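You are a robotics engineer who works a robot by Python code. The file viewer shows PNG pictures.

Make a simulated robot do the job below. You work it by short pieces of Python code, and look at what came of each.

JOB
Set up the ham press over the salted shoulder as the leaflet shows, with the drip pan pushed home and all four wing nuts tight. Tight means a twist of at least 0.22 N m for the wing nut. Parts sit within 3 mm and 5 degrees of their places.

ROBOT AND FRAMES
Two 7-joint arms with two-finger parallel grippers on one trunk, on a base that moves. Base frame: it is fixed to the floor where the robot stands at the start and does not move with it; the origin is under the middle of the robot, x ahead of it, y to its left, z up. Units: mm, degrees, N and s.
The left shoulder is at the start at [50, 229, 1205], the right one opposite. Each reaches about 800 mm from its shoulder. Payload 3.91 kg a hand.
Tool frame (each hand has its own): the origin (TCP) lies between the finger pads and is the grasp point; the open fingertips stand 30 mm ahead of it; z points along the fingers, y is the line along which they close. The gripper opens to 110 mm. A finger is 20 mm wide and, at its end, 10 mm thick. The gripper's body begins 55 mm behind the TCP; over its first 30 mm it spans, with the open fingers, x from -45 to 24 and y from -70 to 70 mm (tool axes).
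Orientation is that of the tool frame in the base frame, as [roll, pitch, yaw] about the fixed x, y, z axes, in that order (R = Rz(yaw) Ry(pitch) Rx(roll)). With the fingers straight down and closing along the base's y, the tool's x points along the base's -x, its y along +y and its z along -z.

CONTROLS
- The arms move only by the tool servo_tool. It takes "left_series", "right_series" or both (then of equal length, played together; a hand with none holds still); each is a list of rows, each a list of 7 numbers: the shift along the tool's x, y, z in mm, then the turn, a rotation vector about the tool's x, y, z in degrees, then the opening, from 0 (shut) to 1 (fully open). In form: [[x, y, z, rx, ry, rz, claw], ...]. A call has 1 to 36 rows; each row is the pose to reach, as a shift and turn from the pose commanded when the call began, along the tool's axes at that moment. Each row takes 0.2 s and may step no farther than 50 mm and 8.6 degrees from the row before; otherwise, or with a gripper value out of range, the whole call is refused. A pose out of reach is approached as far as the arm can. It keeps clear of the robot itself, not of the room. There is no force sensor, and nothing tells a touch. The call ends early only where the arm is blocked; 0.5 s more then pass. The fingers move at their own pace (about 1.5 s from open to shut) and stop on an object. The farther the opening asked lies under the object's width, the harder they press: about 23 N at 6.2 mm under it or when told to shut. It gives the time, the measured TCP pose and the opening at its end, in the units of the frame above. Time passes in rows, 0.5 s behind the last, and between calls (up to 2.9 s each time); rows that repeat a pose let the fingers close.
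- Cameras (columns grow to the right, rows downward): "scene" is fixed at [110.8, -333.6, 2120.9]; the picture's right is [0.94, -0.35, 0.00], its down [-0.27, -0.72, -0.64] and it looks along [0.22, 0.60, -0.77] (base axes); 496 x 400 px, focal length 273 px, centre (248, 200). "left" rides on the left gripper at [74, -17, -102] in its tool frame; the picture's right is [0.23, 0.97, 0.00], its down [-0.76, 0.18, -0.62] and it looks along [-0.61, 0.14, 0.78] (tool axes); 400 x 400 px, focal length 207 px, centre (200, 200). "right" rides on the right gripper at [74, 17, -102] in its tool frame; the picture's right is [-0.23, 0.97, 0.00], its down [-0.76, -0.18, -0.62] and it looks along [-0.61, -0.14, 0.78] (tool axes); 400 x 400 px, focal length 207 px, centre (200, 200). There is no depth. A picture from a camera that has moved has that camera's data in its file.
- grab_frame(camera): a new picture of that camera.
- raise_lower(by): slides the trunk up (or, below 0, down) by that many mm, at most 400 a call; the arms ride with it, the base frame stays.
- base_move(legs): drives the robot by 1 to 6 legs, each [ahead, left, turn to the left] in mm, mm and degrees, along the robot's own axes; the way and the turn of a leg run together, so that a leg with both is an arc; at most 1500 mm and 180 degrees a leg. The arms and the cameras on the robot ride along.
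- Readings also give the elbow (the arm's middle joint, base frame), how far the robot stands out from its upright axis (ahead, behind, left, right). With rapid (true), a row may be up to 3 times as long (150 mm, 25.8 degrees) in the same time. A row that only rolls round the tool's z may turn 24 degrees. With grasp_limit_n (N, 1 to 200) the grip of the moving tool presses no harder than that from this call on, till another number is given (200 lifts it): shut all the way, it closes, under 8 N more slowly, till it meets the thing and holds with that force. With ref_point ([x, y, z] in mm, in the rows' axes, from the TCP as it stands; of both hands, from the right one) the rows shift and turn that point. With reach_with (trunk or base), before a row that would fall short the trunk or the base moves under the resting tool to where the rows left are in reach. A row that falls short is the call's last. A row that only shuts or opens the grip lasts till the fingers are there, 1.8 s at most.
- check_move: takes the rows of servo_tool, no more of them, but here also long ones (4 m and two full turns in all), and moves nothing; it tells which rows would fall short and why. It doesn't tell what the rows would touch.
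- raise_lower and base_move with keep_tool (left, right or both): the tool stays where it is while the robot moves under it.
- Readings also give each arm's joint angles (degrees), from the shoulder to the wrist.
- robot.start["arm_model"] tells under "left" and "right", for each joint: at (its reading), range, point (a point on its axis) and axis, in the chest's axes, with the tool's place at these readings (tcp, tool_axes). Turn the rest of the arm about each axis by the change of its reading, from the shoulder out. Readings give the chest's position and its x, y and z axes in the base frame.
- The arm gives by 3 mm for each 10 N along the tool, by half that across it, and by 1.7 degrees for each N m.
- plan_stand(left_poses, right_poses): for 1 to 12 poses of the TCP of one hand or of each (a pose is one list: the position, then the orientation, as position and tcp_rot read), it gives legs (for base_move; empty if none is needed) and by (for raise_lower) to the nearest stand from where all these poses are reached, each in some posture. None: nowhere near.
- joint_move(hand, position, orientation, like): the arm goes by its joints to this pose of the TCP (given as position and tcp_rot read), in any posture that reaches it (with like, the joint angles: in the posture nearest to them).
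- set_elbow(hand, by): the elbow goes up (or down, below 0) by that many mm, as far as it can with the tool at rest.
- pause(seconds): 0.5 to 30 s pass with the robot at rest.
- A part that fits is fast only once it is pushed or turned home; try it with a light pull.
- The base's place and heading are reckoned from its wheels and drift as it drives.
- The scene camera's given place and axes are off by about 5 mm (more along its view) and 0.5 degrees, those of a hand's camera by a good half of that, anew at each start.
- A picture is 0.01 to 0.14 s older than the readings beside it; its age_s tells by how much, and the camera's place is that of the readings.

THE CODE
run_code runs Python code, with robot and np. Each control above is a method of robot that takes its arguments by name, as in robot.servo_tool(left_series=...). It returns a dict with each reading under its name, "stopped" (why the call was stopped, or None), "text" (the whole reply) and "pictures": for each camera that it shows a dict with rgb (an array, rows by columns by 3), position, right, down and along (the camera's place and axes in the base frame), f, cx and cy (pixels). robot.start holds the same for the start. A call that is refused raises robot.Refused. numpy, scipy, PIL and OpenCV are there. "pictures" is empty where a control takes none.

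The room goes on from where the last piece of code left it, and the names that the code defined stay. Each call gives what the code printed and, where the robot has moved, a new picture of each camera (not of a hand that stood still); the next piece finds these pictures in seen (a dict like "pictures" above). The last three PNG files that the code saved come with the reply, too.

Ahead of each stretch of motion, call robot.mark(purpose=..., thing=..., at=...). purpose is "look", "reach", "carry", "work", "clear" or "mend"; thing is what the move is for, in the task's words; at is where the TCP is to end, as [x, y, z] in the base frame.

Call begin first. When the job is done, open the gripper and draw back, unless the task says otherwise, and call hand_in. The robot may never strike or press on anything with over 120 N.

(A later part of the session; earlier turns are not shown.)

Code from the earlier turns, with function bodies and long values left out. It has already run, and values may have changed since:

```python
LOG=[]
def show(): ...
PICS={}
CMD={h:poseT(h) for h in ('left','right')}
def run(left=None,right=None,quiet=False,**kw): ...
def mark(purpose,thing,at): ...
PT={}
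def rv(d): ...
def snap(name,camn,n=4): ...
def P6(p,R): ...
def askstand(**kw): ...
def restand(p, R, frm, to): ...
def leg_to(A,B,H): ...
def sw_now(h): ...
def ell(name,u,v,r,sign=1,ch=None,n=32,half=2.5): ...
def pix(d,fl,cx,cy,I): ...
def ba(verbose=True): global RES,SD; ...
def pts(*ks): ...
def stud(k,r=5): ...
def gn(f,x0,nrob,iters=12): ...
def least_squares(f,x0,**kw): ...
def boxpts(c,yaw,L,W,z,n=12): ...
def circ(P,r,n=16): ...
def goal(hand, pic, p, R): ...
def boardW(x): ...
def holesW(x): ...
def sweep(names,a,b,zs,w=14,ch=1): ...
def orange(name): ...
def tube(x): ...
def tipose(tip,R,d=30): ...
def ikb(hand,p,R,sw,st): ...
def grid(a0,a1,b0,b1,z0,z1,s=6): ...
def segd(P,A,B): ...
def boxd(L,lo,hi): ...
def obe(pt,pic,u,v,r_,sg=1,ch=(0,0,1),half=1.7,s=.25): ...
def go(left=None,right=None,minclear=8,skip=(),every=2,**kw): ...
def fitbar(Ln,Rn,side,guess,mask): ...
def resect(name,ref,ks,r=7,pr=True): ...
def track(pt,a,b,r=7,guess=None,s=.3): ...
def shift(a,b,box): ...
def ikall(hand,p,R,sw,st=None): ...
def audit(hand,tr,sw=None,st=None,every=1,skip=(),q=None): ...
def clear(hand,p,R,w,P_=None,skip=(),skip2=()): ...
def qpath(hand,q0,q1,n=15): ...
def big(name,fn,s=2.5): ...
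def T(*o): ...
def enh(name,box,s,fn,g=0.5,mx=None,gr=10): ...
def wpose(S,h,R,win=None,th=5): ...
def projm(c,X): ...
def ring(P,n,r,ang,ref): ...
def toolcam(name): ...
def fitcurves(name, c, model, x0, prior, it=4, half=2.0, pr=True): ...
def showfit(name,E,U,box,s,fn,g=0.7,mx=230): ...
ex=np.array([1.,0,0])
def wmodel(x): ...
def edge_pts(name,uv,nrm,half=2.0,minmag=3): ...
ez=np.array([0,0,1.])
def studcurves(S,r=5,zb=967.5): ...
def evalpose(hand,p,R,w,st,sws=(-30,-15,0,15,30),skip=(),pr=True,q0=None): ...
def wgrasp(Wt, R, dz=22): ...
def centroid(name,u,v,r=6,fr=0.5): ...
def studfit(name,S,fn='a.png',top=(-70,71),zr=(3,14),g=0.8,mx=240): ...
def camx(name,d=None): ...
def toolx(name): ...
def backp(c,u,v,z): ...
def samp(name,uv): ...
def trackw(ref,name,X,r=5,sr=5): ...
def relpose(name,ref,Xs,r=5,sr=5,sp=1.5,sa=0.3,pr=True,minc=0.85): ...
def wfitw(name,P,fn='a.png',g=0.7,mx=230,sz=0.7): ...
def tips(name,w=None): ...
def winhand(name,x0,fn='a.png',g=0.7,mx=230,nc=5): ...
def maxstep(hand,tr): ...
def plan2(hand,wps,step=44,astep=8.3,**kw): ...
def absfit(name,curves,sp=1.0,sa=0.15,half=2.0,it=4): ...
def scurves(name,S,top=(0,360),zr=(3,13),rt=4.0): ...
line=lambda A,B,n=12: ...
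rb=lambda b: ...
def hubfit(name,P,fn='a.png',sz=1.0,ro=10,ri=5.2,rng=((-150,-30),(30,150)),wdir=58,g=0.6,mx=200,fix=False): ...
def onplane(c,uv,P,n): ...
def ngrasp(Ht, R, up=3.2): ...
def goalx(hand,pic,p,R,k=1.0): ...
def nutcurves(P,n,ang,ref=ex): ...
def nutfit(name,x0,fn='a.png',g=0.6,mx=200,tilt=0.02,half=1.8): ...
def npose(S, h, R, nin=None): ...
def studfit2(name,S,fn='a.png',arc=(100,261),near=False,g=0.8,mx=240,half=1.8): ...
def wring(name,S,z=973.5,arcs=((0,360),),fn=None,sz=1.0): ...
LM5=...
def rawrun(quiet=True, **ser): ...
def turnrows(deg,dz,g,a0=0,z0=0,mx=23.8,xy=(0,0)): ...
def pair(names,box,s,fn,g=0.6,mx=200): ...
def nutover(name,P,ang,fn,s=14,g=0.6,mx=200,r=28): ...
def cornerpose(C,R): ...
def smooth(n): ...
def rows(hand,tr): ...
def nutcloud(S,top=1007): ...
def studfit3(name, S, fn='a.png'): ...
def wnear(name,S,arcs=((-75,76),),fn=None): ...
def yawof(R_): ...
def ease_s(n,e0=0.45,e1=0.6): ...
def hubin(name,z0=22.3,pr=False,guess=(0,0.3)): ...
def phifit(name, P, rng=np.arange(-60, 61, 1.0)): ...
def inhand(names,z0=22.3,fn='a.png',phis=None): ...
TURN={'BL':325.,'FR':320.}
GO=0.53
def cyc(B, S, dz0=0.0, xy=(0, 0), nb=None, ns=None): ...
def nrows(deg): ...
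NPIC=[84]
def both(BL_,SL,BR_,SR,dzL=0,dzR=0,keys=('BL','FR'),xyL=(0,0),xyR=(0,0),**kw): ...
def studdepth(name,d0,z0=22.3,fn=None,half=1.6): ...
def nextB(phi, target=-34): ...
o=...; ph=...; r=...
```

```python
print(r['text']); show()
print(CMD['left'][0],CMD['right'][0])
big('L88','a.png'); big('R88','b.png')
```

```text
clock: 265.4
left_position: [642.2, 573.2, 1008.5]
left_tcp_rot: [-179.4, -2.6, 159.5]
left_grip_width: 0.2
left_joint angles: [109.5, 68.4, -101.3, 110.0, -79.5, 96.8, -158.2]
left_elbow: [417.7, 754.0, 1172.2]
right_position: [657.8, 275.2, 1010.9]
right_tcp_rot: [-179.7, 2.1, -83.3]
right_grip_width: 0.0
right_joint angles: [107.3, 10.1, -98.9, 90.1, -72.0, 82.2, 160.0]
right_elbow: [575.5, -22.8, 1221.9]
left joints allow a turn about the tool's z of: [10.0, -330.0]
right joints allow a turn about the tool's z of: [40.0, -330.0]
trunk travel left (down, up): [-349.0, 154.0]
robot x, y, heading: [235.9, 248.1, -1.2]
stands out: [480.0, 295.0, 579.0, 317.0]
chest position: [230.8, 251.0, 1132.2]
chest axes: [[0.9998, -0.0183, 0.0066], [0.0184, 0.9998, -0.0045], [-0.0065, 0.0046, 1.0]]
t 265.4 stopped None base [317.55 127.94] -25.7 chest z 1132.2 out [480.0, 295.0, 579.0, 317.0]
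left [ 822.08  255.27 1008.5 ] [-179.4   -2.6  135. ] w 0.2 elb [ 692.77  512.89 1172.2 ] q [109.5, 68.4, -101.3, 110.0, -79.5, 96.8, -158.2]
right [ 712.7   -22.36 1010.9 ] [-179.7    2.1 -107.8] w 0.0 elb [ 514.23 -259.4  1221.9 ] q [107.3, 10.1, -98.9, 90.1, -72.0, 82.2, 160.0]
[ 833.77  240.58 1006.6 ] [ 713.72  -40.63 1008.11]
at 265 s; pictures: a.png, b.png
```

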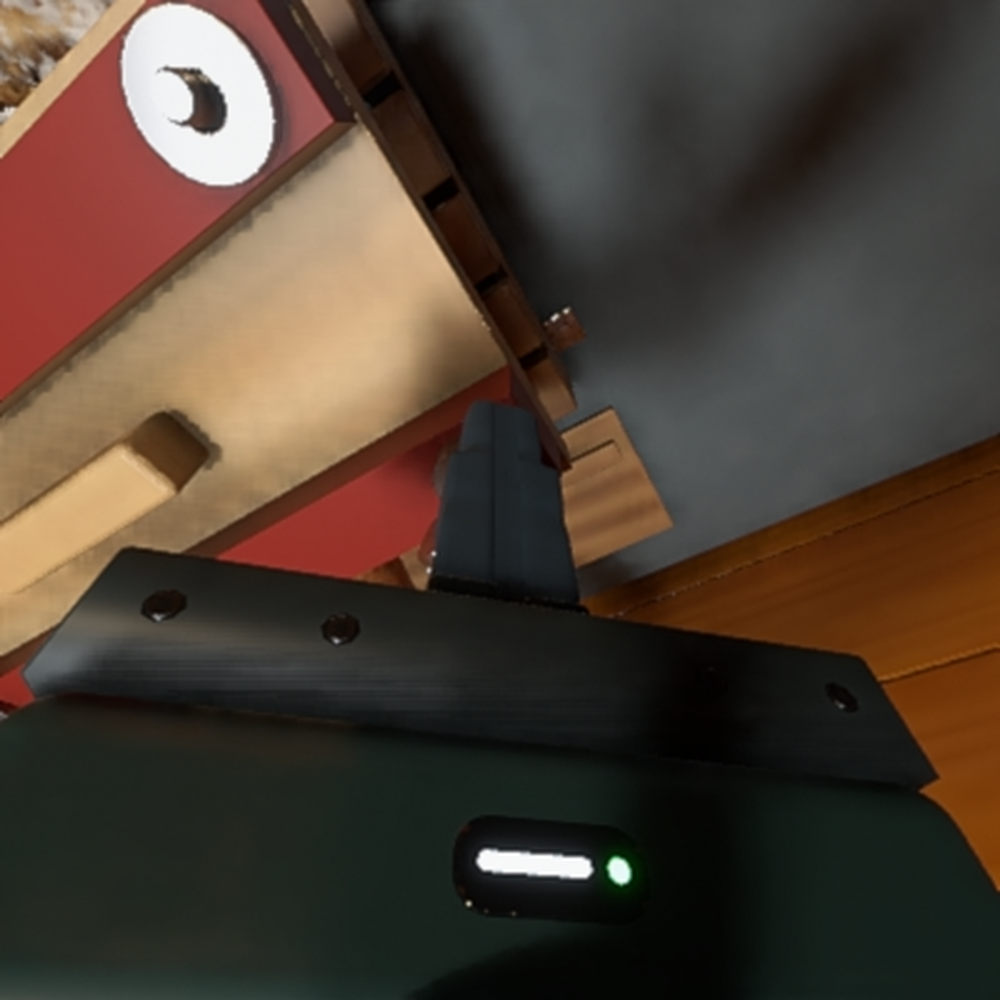

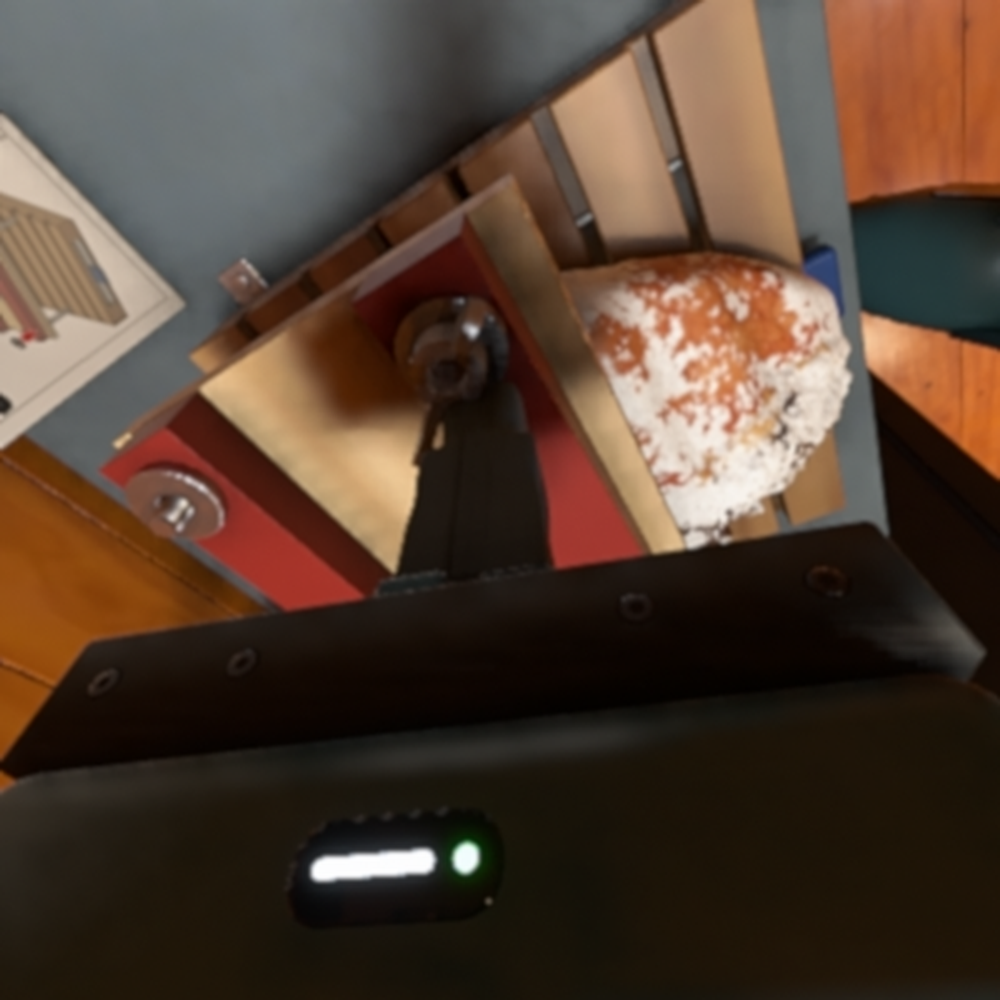

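```python
for r_ in LOG[-14:]:
    try: print(r_['clock'],r_['chest position'],r_['chest axes'][2],r_['left_position'],r_['right_position'],r_['left_grip_width'],r_['right_grip_width'])
    except Exception as e_: print(type(r_), str(r_)[:100]); break
snap('R88','right',n=12); snap('L88','left',n=12)
enh('R88',(150,110,220,195),12,'a.png',0.55,150,5)
enh('L88',(160,150,240,235),11,'b.png',0.55,150,5)
```

```text
at 265 s; pictures: a.png, b.png
```

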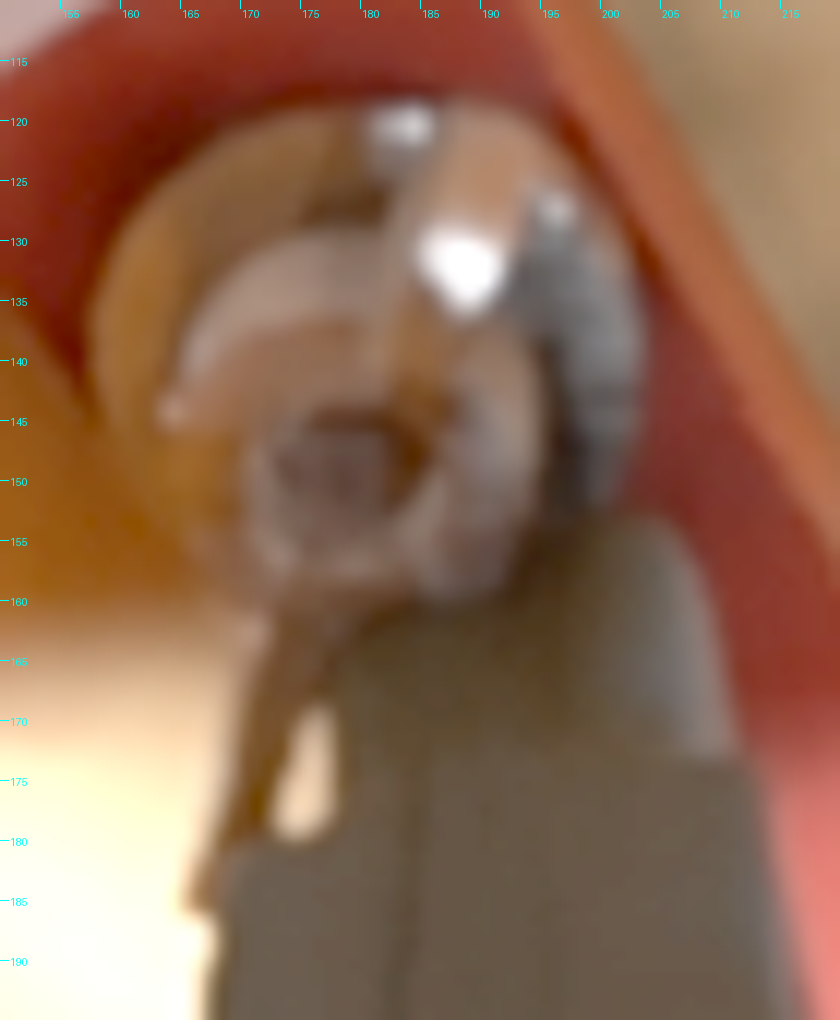

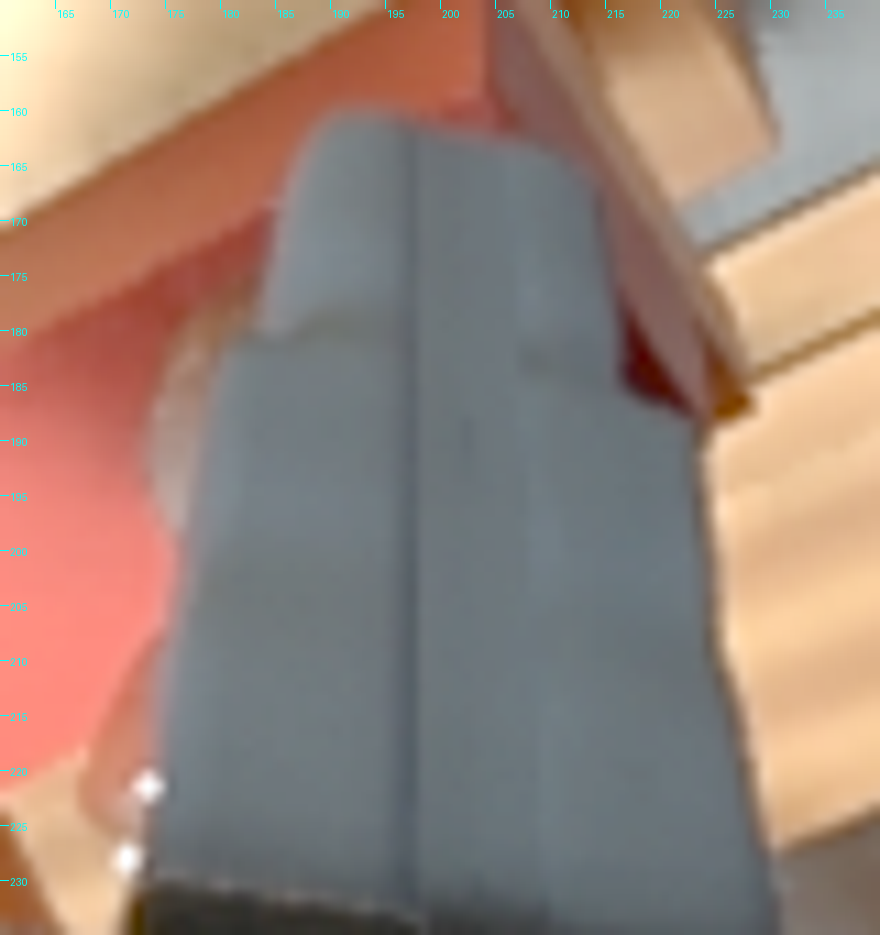

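```python
print(type(LOG),len(LOG),str(LOG[-1])[:300] if len(LOG) else '')
c=camx('R88')
P=backp(c,178.3,150.8,986.5)[0]; print(P)
for ang in (48,):
    nutover('R88',P,ang,'a.png',s=12,r=38,g=0.55,mx=150)
ref=np.array(c['position'])-P; ref[2]=0; ref/=np.linalg.norm(ref)
x,E,U=fitcurves('R88',c,lambda x:[ring(x,ez,16,np.arange(-100,-50,6.),ref),ring(x,ez,16,np.arange(-45,-20,6.),ref),ring(x,ez,16,np.arange(20,101,6.),ref)],[P[0],P[1],974],[(2,974,5)],half=2.5)
showfit('R88',E,U,(150,110,220,175),12,'b.png',0.55,150)
x2,E,U=fitcurves('R88',c,lambda x:[ring(x,ez,10,np.arange(-100,-30,8.),ref),ring(x,ez,10,np.arange(30,101,8.),ref)],[P[0],P[1],975.5],[(0,P[0],.1),(1,P[1],.1)],half=2.5)
showfit('R88',E,U,(150,110,220,175),12,'c.png',0.55,150)
```

```text
<class 'list'> 0 
[715.07 -40.48 986.5 ]
fit [714.79 -39.73 972.56] sd [0.21 0.19 0.82] rms 0.25 n 26 / 28
fit [714.8  -40.39 976.7 ] sd [0.16 0.14 0.61] rms 0.27 n 17 / 18
at 265 s; pictures: a.png, b.png, c.png
```

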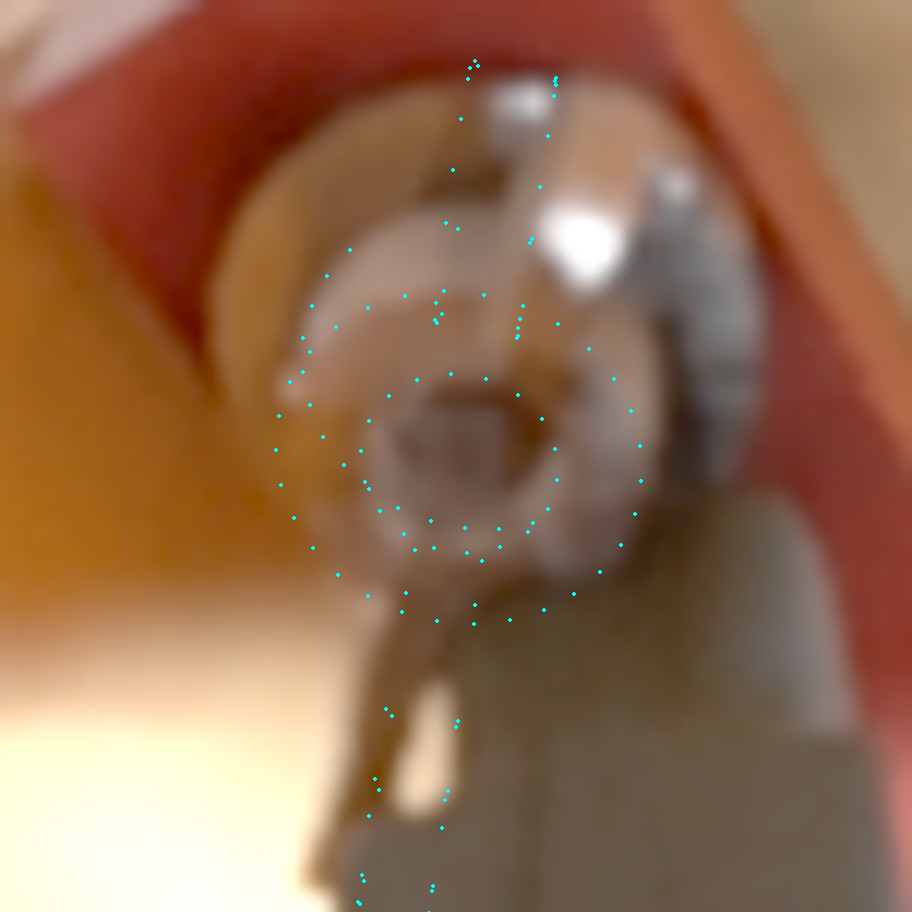

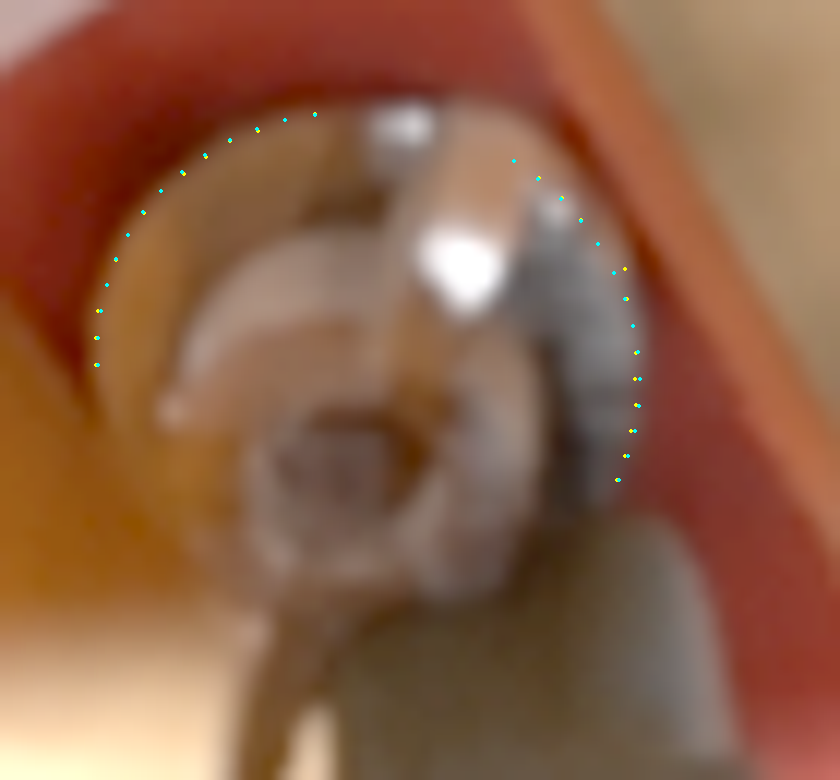

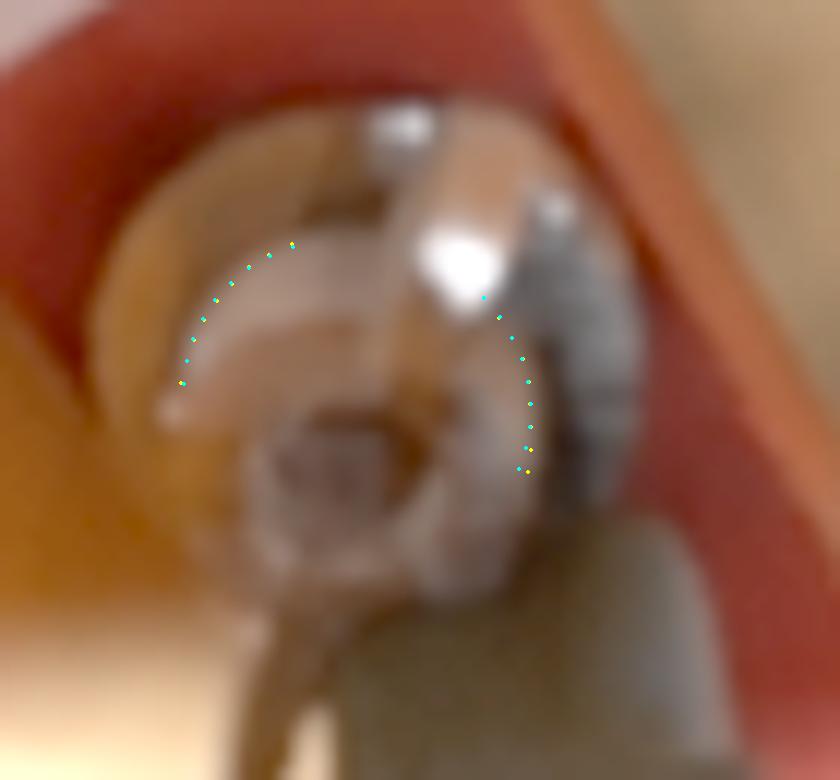

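```python
def protr(name,S,fn=None):
    S1=studfit3(name,S,None); c=camx(name); ref=np.array(c['position'])-S1; ref[2]=0; ref/=np.linalg.norm(ref)
    m=lambda x:[ring(x[:3],ez,16,np.arange(0,360,8.),ref),ring(x[:3],ez,5.55,np.arange(-70,71,10.),ref)]
    x,E,U=fitcurves(name,c,m,[S1[0],S1[1],S1[2]-10],[(0,S1[0],1),(1,S1[1],1)],half=2.5)
    u,v=projm(c,x)[0].astype(int)
    U=np.vstack([U,projm(c,ring(S1,ez,4,np.arange(0,360,20.),ref))])
    if fn: showfit(name,E,U,(u-34,v-36,u+34,v+36),12,fn,1,255)
    print(name,'washer - stud top',(x-S1).round(2),'ray',((S1-c['position'])[:2]/(c['position'][2]-S1[2])).round(2))
    return x-S1,(S1-c['position'])[:2]/(c['position'][2]-S1[2])
res=[]
for nm in ('L69','L70','L82','L88'): res.append(protr(nm,PT['sFL'],'a.png' if nm=='L88' else None))
for nm in ('L78','L79','R83'): res.append(protr(nm,PT['sBR'],'b.png' if nm=='L79' else None))
```

```text
fit [718.35 243.55] sd [0.08 0.07] rms 0.11 n 26 / 26
fit [717.29 242.11 969.76] sd [0.24 0.2  0.47] rms 0.32 n 60 / 60
L69 washer - stud top [ -1.06  -1.44 -14.72] ray [-0.52 -0.45]
fit [718.26 243.7 ] sd [0.07 0.06] rms 0.14 n 26 / 26
fit [717.37 242.46 970.8 ] sd [0.21 0.17 0.36] rms 0.36 n 60 / 60
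L70 washer - stud top [ -0.89  -1.24 -13.68] ray [-0.63 -0.53]
fit [718.19 243.6 ] sd [0.06 0.06] rms 0.14 n 26 / 26
fit [717.2  242.25 970.57] sd [0.19 0.16 0.32] rms 0.32 n 60 / 60
L82 washer - stud top [ -0.99  -1.34 -13.91] ray [-0.64 -0.54]
fit [718.17 242.63] sd [0.04 0.05] rms 0.28 n 26 / 26
fit [717.96 241.52 970.41] sd [0.08 0.1  0.25] rms 0.38 n 60 / 60
L88 washer - stud top [ -0.2   -1.11 -14.07] ray [-0.29 -0.4 ]
fit [830.85 -42.68] sd [0.11 0.1 ] rms 0.14 n 22 / 26
fit [831.43 -43.35 973.14] sd [0.28 0.25 0.58] rms 0.35 n 58 / 60
L78 washer - stud top [  0.57  -0.67 -11.27] ray [ 0.53 -0.47]
fit [830.73 -42.61] sd [0.09 0.08] rms 0.11 n 20 / 26
fit [831.12 -43.31 973.23] sd [0.25 0.22 0.42] rms 0.39 n 57 / 60
L79 washer - stud top [  0.38  -0.7  -11.18] ray [ 0.65 -0.57]
fit [829.2 -44. ] sd [0.16 0.11] rms 0.36 n 25 / 26
fit [828.63 -44.88 975.63] sd [0.63 0.23 0.59] rms 0.39 n 52 / 60
R83 washer - stud top [-0.57 -0.88 -8.79] ray [1.2  0.45]
at 265 s; pictures: a.png, b.png
```

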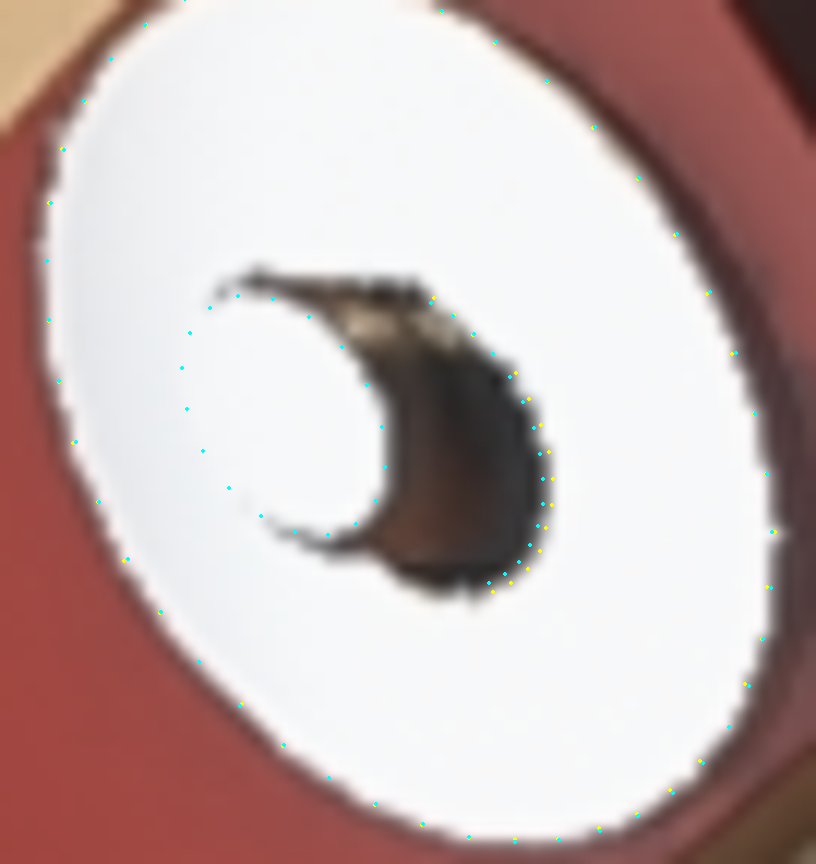

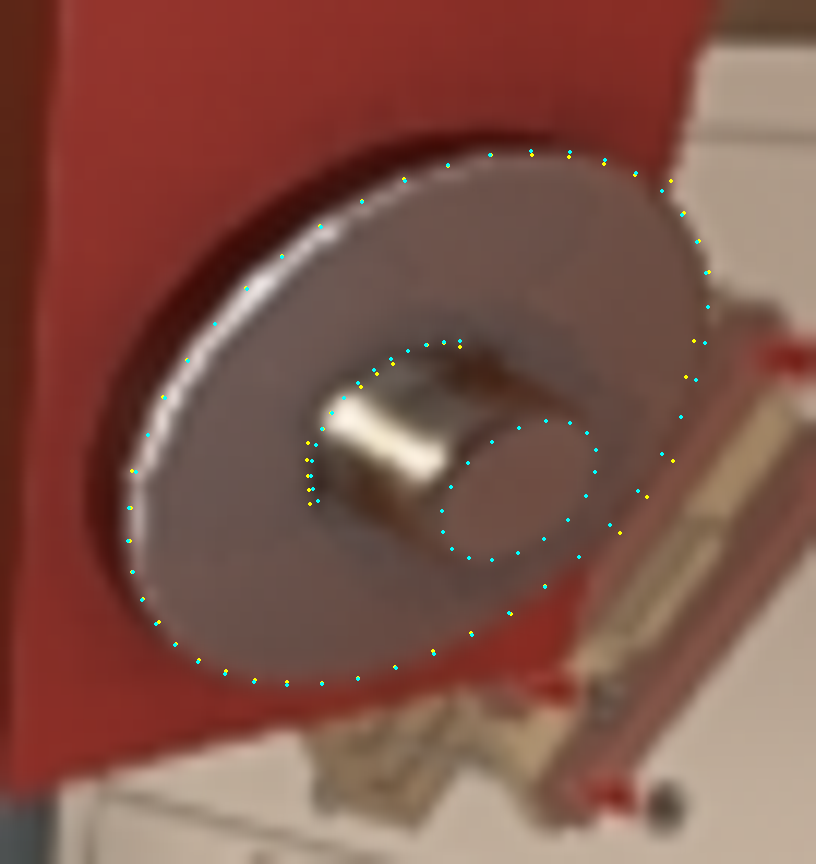

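```python
pl,Rl=CMD['left']; pr_,Rr=CMD['right']
aL=np.array([818.8,258.6,1007.8]); aR=np.array([712.0,-18.3,1009.7])
hL=np.array([833.3,241.6,1041.]); hR=np.array([714.0,-40.4,1042.])
trL=[(pl+(aL-pl)*0.55,Rl,0.),(aL,Rl,0.),(aL+[0,0,3],Rl,0.),(aL+[0,0,22],Rl,0.),(aL+[2,-2,36],Rl,0.),(hL+[-4,4,3],Rl,0.53),(hL,Rl,0.53)]
trR=[(pr_+(aR-pr_)*0.55,Rr,0.),(aR,Rr,0.),(aR+[0,0,3],Rr,0.),(aR+[0,0,22],Rr,0.),(aR+[0,-3,36],Rr,0.),(hR+[0,6,3],Rr,0.53),(hR,Rr,0.53)]
mark('mend','wing nuts',hL)
r=run(left=trL,right=trR); print(r['text'])
snap('L89','left',n=12); snap('R89','right',n=12)
pair(['L89','R89'],(155,110,240,195),7,'a.png',0.6,220)
```

```text
t 267.2 stopped None base [317.47 127.53] -25.7 chest z 1130.6 out [489.0, 295.0, 571.0, 323.0]
left [ 834.07  241.57 1040.8 ] [-179.7   -0.2  134.4] w 58.1 elb [ 696.45  506.27 1184.1 ] q [114.2, 66.8, -100.6, 107.4, -77.1, 98.3, -159.3]
right [ 714.55  -41.45 1041.6 ] [-179.8    0.2 -108.6] w 57.5 elb [ 507.38 -261.89 1236.5 ] q [110.7, 10.5, -97.0, 88.1, -69.6, 87.6, 158.9]
left err [ 0.77 -0.03 -0.2 ] [-0.07, 0.35, -0.17]
right err [ 0.55 -1.05 -0.4 ] [0.13, -0.25, -0.19]
clock: 267.2
left_position: [658.8, 565.7, 1040.8]
left_tcp_rot: [-179.7, -0.2, 158.9]
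left_grip_width: 58.1
left_joint angles: [114.2, 66.8, -100.6, 107.4, -77.1, 98.3, -159.3]
left_elbow: [423.8, 749.5, 1184.1]
right_position: [667.4, 258.6, 1041.6]
right_tcp_rot: [-179.8, 0.2, -84.1]
right_grip_width: 57.5
right_joint angles: [110.7, 10.5, -97.0, 88.1, -69.6, 87.6, 158.9]
right_elbow: [570.3, -27.9, 1236.5]
left joints allow a turn about the tool's z of: [10.0, -330.0]
right joints allow a turn about the tool's z of: [50.0, -330.0]
trunk travel left (down, up): [-349.0, 154.0]
robot x, y, heading: [236.0, 247.7, -1.2]
stands out: [489.0, 295.0, 571.0, 323.0]
chest position: [235.6, 246.6, 1130.6]
chest axes: [[0.9998, -0.0194, -0.0001], [0.0194, 0.9998, 0.0], [0.0001, 0.0, 1.0]]
at 267 s; pictures: scene, right, left, a.png
```

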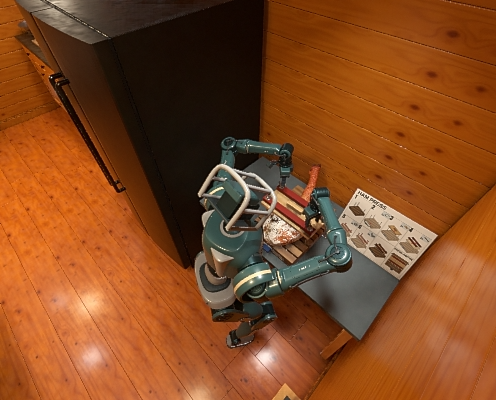

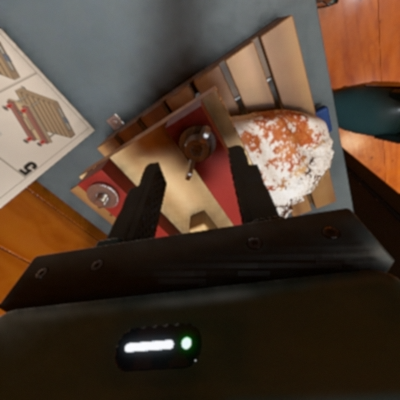

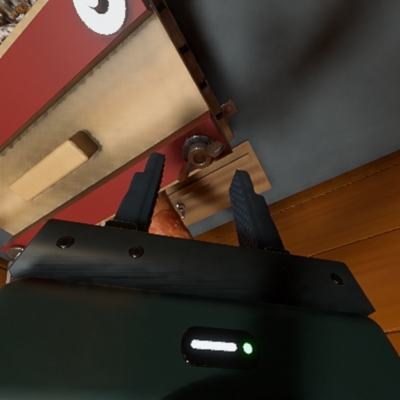

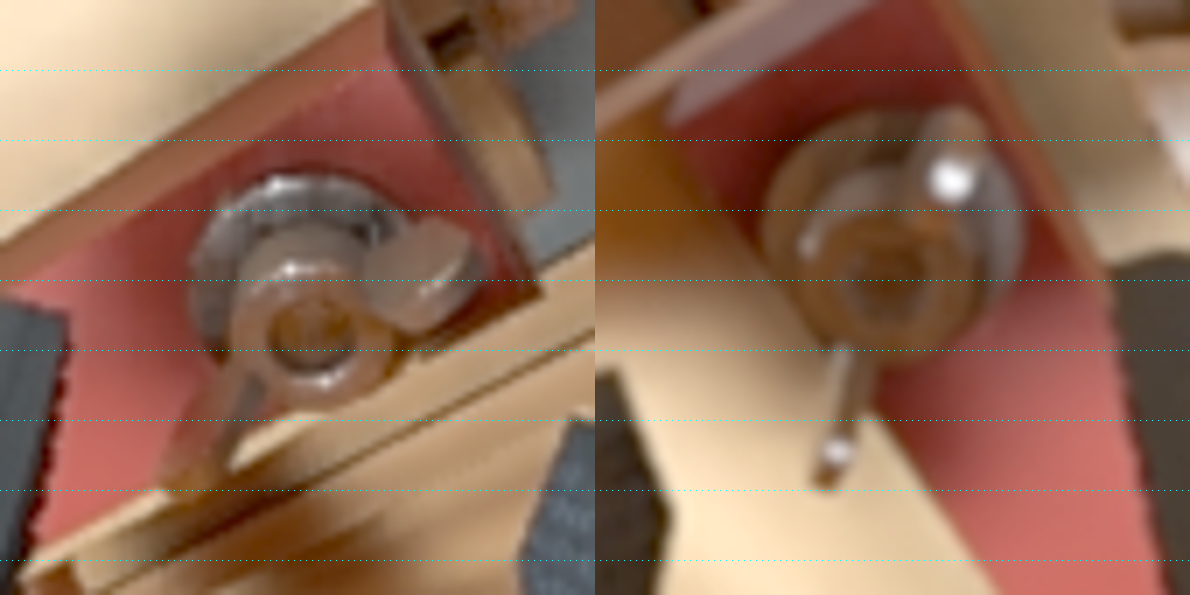

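```python
def nutworld(name,S,zt,ang,d0,fn):
    c=camx(name); P=np.r_[S[:2],zt]; ref=np.array(c['position'])-P; ref[2]=0; ref/=np.linalg.norm(ref)
    rd=np.degrees(np.arctan2(ref[1],ref[0])); w=(ang-rd+90)%180-90
    arcs=[a for a in np.arange(-80,81,6.) if abs(a-w)>32]
    lo=np.array([a for a in arcs if a<w]); hi=np.array([a for a in arcs if a>w])
    def m(x):
        Q=np.r_[x[:2],zt]; cs=[ring(Q,ez,5.4,np.arange(0,360,15.),ref),ring(Q,ez,10,np.arange(w+205,w+250,8.),ref),ring(Q,ez,10,np.arange(w+110,w+155,8.),ref)]
        cs+=[ring(Q-[0,0,11],ez,10,a,ref) for a in (lo,hi) if len(a)>2]
        return cs
    x,E,U=fitcurves(name,c,m,list(S[:2]),[],half=2.2,pr=False); Q=np.r_[x,zt]
    d,E2,U2=fitcurves(name,c,lambda x:[ring(Q-[0,0,x[0]],ez,4,np.arange(140,221,8.),ref)],[d0],[],half=1.2,pr=False)
    u,v=projm(c,Q)[0].astype(int)
    U=np.vstack([projm(c,np.vstack(nutcurves(Q,ez,ang,ex)[3:])),U,U2])
    if fn: showfit(name,np.vstack([E,E2]),U,(u-30,v-32,u+30,v+32),14,fn,0.6,180)
    print(name,Q.round(2),'stud depth',d.round(2)); return Q
QB=nutworld('L89',np.array([834.3,242.0]),986.3,96,2.2,'a.png')
QF=nutworld('R89',np.array([714.8,-40.6]),986.6,37,2.2,'b.png')
```

```text
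L89 [834.85 242.46 986.3 ] stud depth [2.46]
R89 [714.82 -39.82 986.6 ] stud depth [2.2]
at 267 s; pictures: a.png, b.png
```

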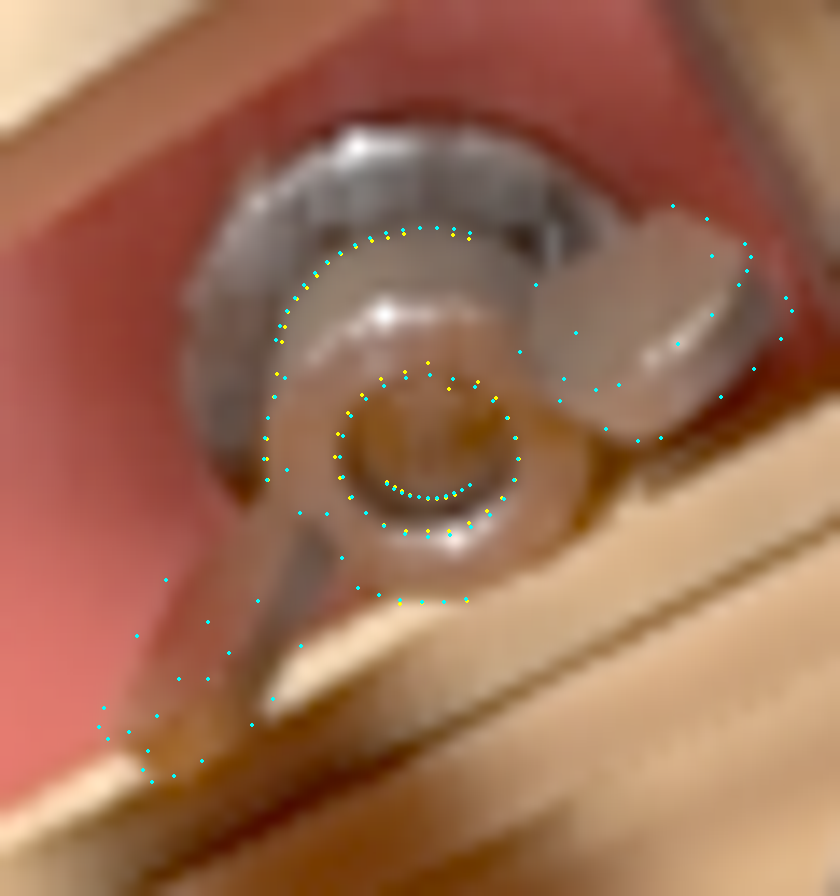

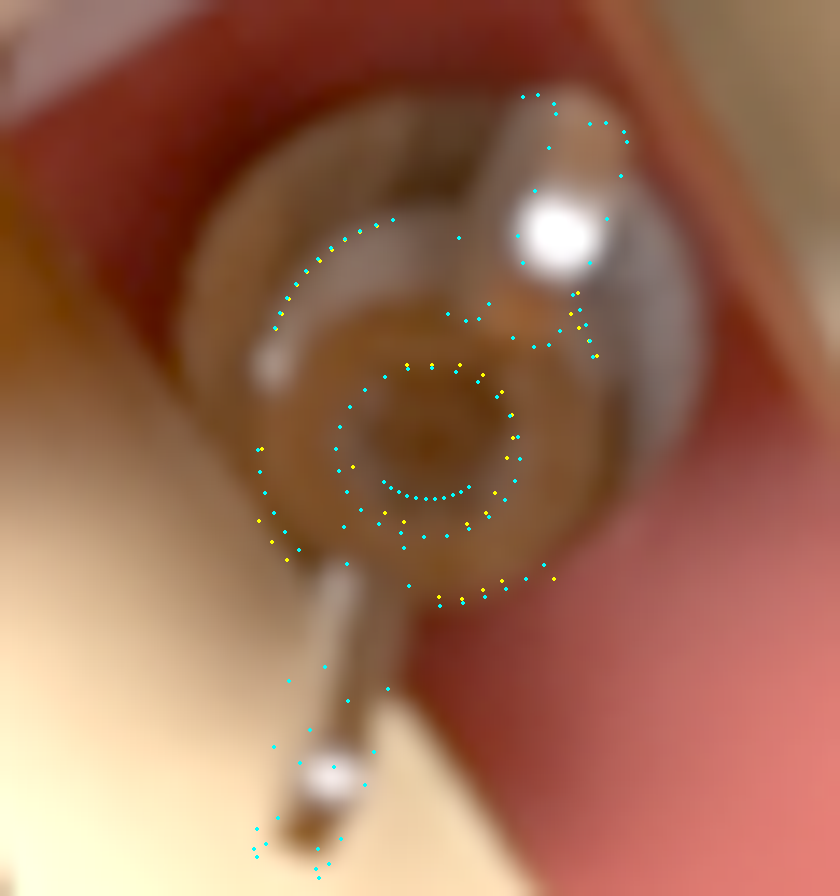

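```python
pl,Rl=CMD['left']; pr_,Rr=CMD['right']
pcL,_=goalx('left','L89',QB+[0,0,22.2],Rl,k=0.7); pcR,_=goalx('right','R89',QF+[0,0,22.2],Rr,k=0.7)
print(pcL,pcR)
BLk=173.; BRk=176.
n=9; s=ease_s(n,0.6,0.6); sz=np.array([.05,.15,.3,.47,.64,.8,.92,.98,1])
trL=[(pl+(pcL-pl)*sz[k],Rl@rv([0,0,-BLk*s[k]]),0.53) for k in range(n)]
trR=[(pr_+(pcR-pr_)*sz[k],Rr@rv([0,0,-BRk*s[k]]),0.53) for k in range(n)]
trL+=[(trL[-1][0],trL[-1][1],0.53),(trL[-1][0],trL[-1][1],0.)]; trR+=[(trR[-1][0],trR[-1][1],0.53),(trR[-1][0],trR[-1][1],0.)]
mark('mend','wing nuts',pcL)
r=run(left=trL,right=trR,rapid=True)
snap('L90','left',n=8); snap('R90','right',n=8)
o=inhand(['L90','R90'],z0=22.2)
```

```text
[ 834.08  242.07 1008.87] [ 714.29  -39.9  1009.08]
t 270.0 stopped None base [317.47 127.53] -25.7 chest z 1128.3 out [513.0, 295.0, 575.0, 321.0]
left [ 834.55  242.12 1010.1 ] [179.9  -0.2 -52.5] w 18.3 elb [ 693.21  506.87 1186.7 ] q [118.7, 67.0, -111.2, 109.3, -78.0, 91.4, 13.4]
right [ 714.3   -39.58 1008.  ] [180.    0.1  67.6] w 18.4 elb [ 519.53 -266.1  1175.7 ] q [98.7, 10.9, -87.8, 89.5, -81.5, 94.0, -14.1]
left err [0.47 0.05 1.23] [-0.22, -0.04, -0.07]
right err [ 0.01  0.32 -1.08] [-0.09, 0.04, 0.01]
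L90 hub xy [0.63 0.18] phi -29.0 w 18.3 tcp [ 834.6  241.7 1010. ]
R90 hub xy [-1.51 -0.01] phi -30.0 w 18.4 tcp [ 714.3  -39.6 1008.4]
at 270 s; pictures: scene, right, left, a.png
```

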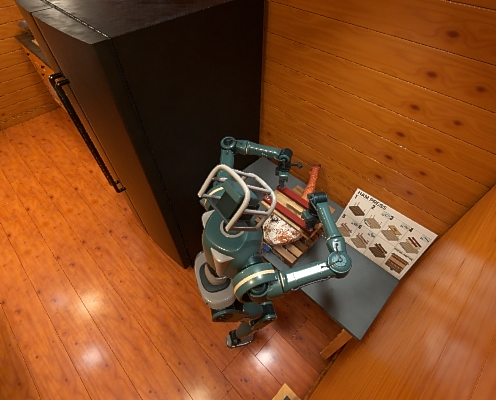

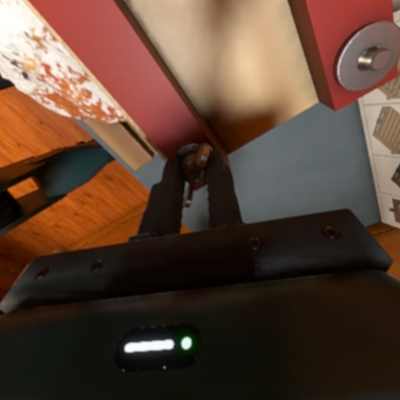

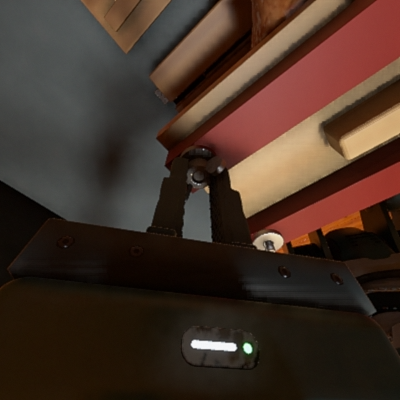

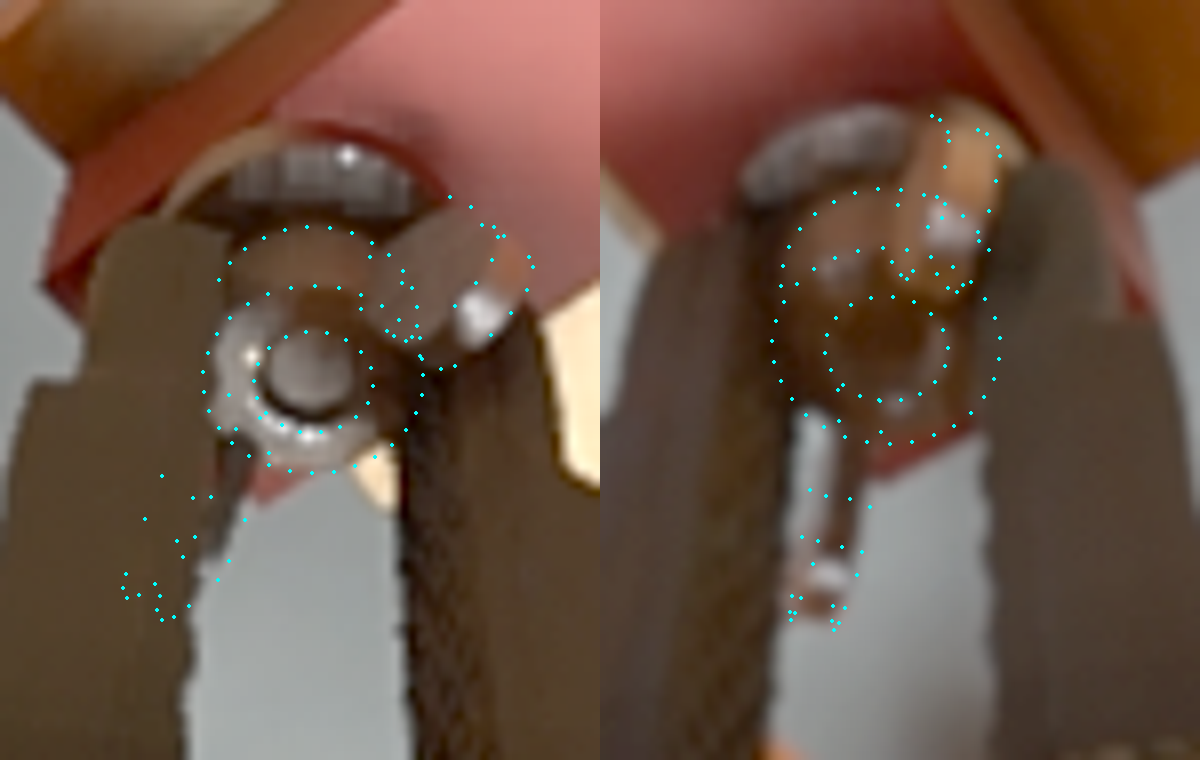

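```python
for nm in ('L87','L90','R87','R90'):
    c=toolcam(nm); P=np.r_[hubin(nm,22.2),22.2]
    print(nm,[ (dz,projm(c,P+[16,0,dz])[0].round(1).tolist()) for dz in (11,12,13,14)])
mark('work','wing nuts',CMD['left'][0])
rw=[[0,0,0.04*k,0,0,10*k,0] for k in (1,2,3)]
r=rawrun(left=rw,right=rw,quiet=False)
snap('L91','left',n=6); snap('R91','right',n=6)
print(yawof(CMD['left'][1])+180,yawof(CMD['right'][1])+180)
o=inhand(['L91','R91'],z0=22.2)
```

```text
L87 [(11, [204.2, 150.8]), (12, [204.2, 150.2]), (13, [204.1, 149.6]), (14, [204.1, 149.0])]
L90 [(11, [204.1, 151.3]), (12, [204.1, 150.7]), (13, [204.1, 150.1]), (14, [204.0, 149.5])]
R87 [(11, [190.3, 145.6]), (12, [190.4, 145.0]), (13, [190.4, 144.4]), (14, [190.5, 143.8])]
R90 [(11, [190.7, 146.2]), (12, [190.7, 145.6]), (13, [190.8, 145.0]), (14, [190.8, 144.4])]
t 271.1 stopped None base [317.56 127.49] -25.7 chest z 1128.3 out [503.0, 295.0, 575.0, 322.0]
left [ 834.59  242.21 1009.7 ] [179.9  -0.2 -82.2] w 18.8 elb [ 693.17  507.99 1179.4 ] q [116.3, 67.4, -108.4, 109.3, -78.7, 92.3, -16.1]
right [ 714.39  -40.83 1008.9 ] [179.7   0.   37.6] w 19.0 elb [ 519.19 -267.82 1179.5 ] q [99.6, 11.0, -88.9, 89.7, -80.7, 93.0, 15.8]
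-82.4297311965139 37.590934106380246
L91 hub xy [ 0.52 -0.03] phi -2.0 w 18.8 tcp [ 834.3  242.8 1009.5]
R91 hub xy [-0.4  -0.18] phi -1.0 w 19.0 tcp [ 714.5  -41.1 1008.9]
at 271 s; pictures: scene, right, left, a.png
```

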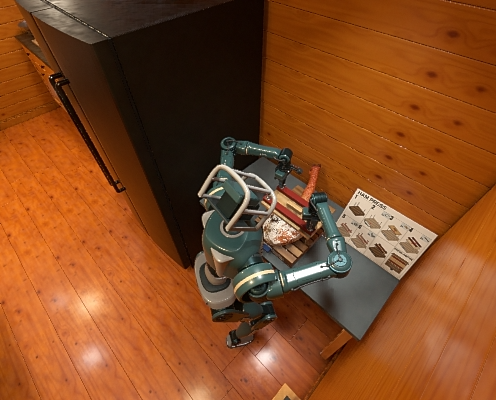

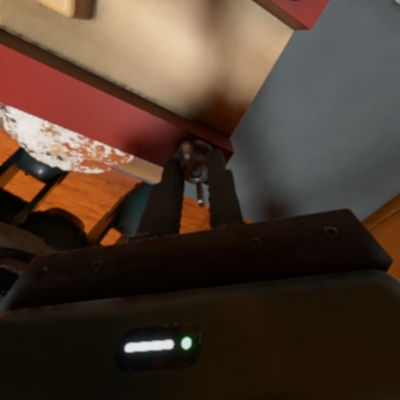

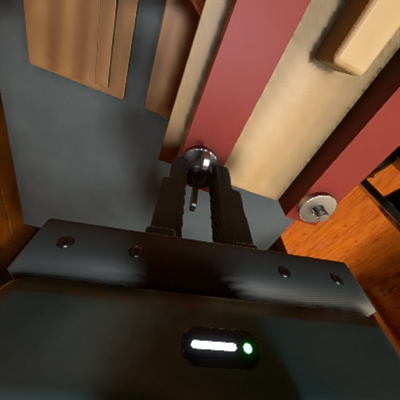

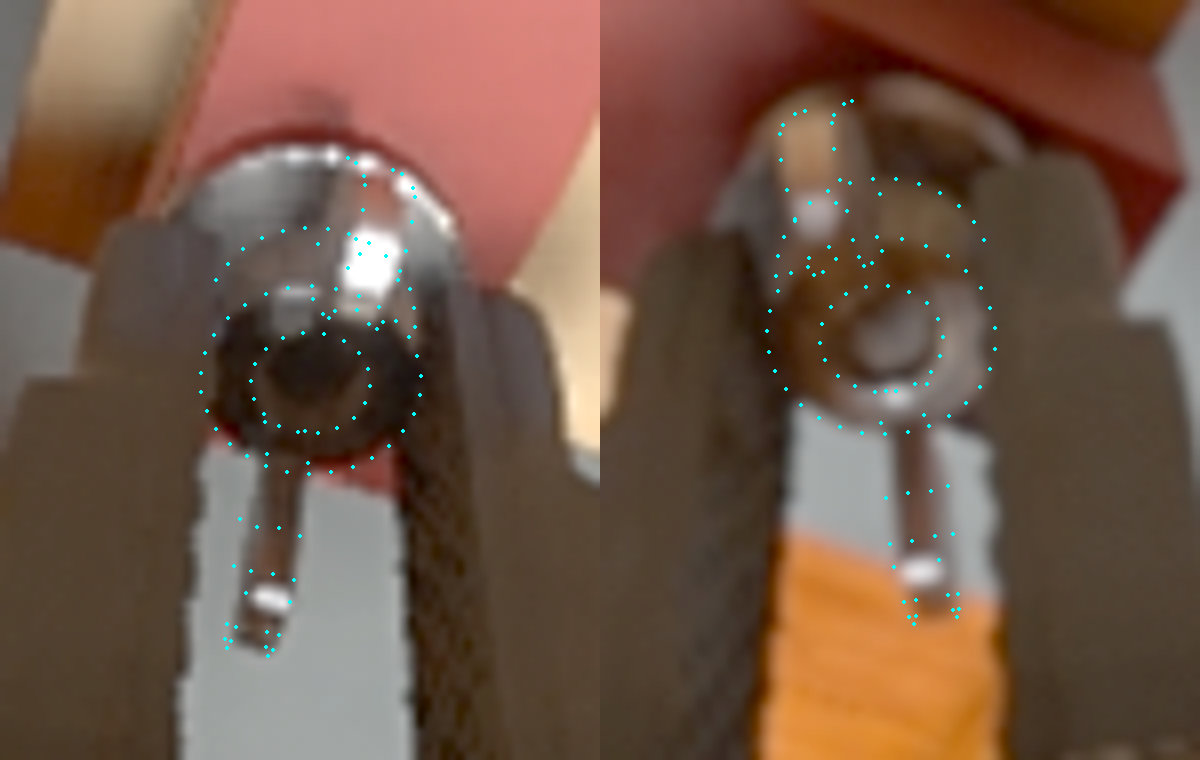

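View /nonexistent

```text
The path /nonexistent does not exist. Please provide a valid path.
```

```python
snap('S92','scene',n=6); snap('L92','left',n=4); snap('R92','right',n=4)
big('S92','s.png',2.5); big('L92','l.png',2); big('R92','r.png',2)
show()
import os; print(os.getcwd())
print(robot.start.keys())
```

```text
t 271.1 stopped None base [317.56 127.49] -25.7 chest z 1128.3 out [503.0, 295.0, 575.0, 322.0]
left [ 834.59  242.21 1009.7 ] [179.9  -0.2 -82.2] w 18.8 elb [ 693.17  507.99 1179.4 ] q [116.3, 67.4, -108.4, 109.3, -78.7, 92.3, -16.1]
right [ 714.39  -40.83 1008.9 ] [179.7   0.   37.6] w 19.0 elb [ 519.19 -267.82 1179.5 ] q [99.6, 11.0, -88.9, 89.7, -80.7, 93.0, 15.8]
/workdir/runs/start0
dict_keys(['stopped', 'text', 'clock', 'left_position', 'left_tcp_rot', 'left_grip_width', 'left_joint angles', 'left_elbow', 'right_position', 'right_tcp_rot', 'right_grip_width', 'right_joint angles', 'right_elbow', 'trunk travel left (down, up)', 'robot x, y, heading', 'stands out', 'chest position', 'chest axes', 'pictures', 'arm_model'])
at 271 s; pictures: s.png, l.png, r.png
```

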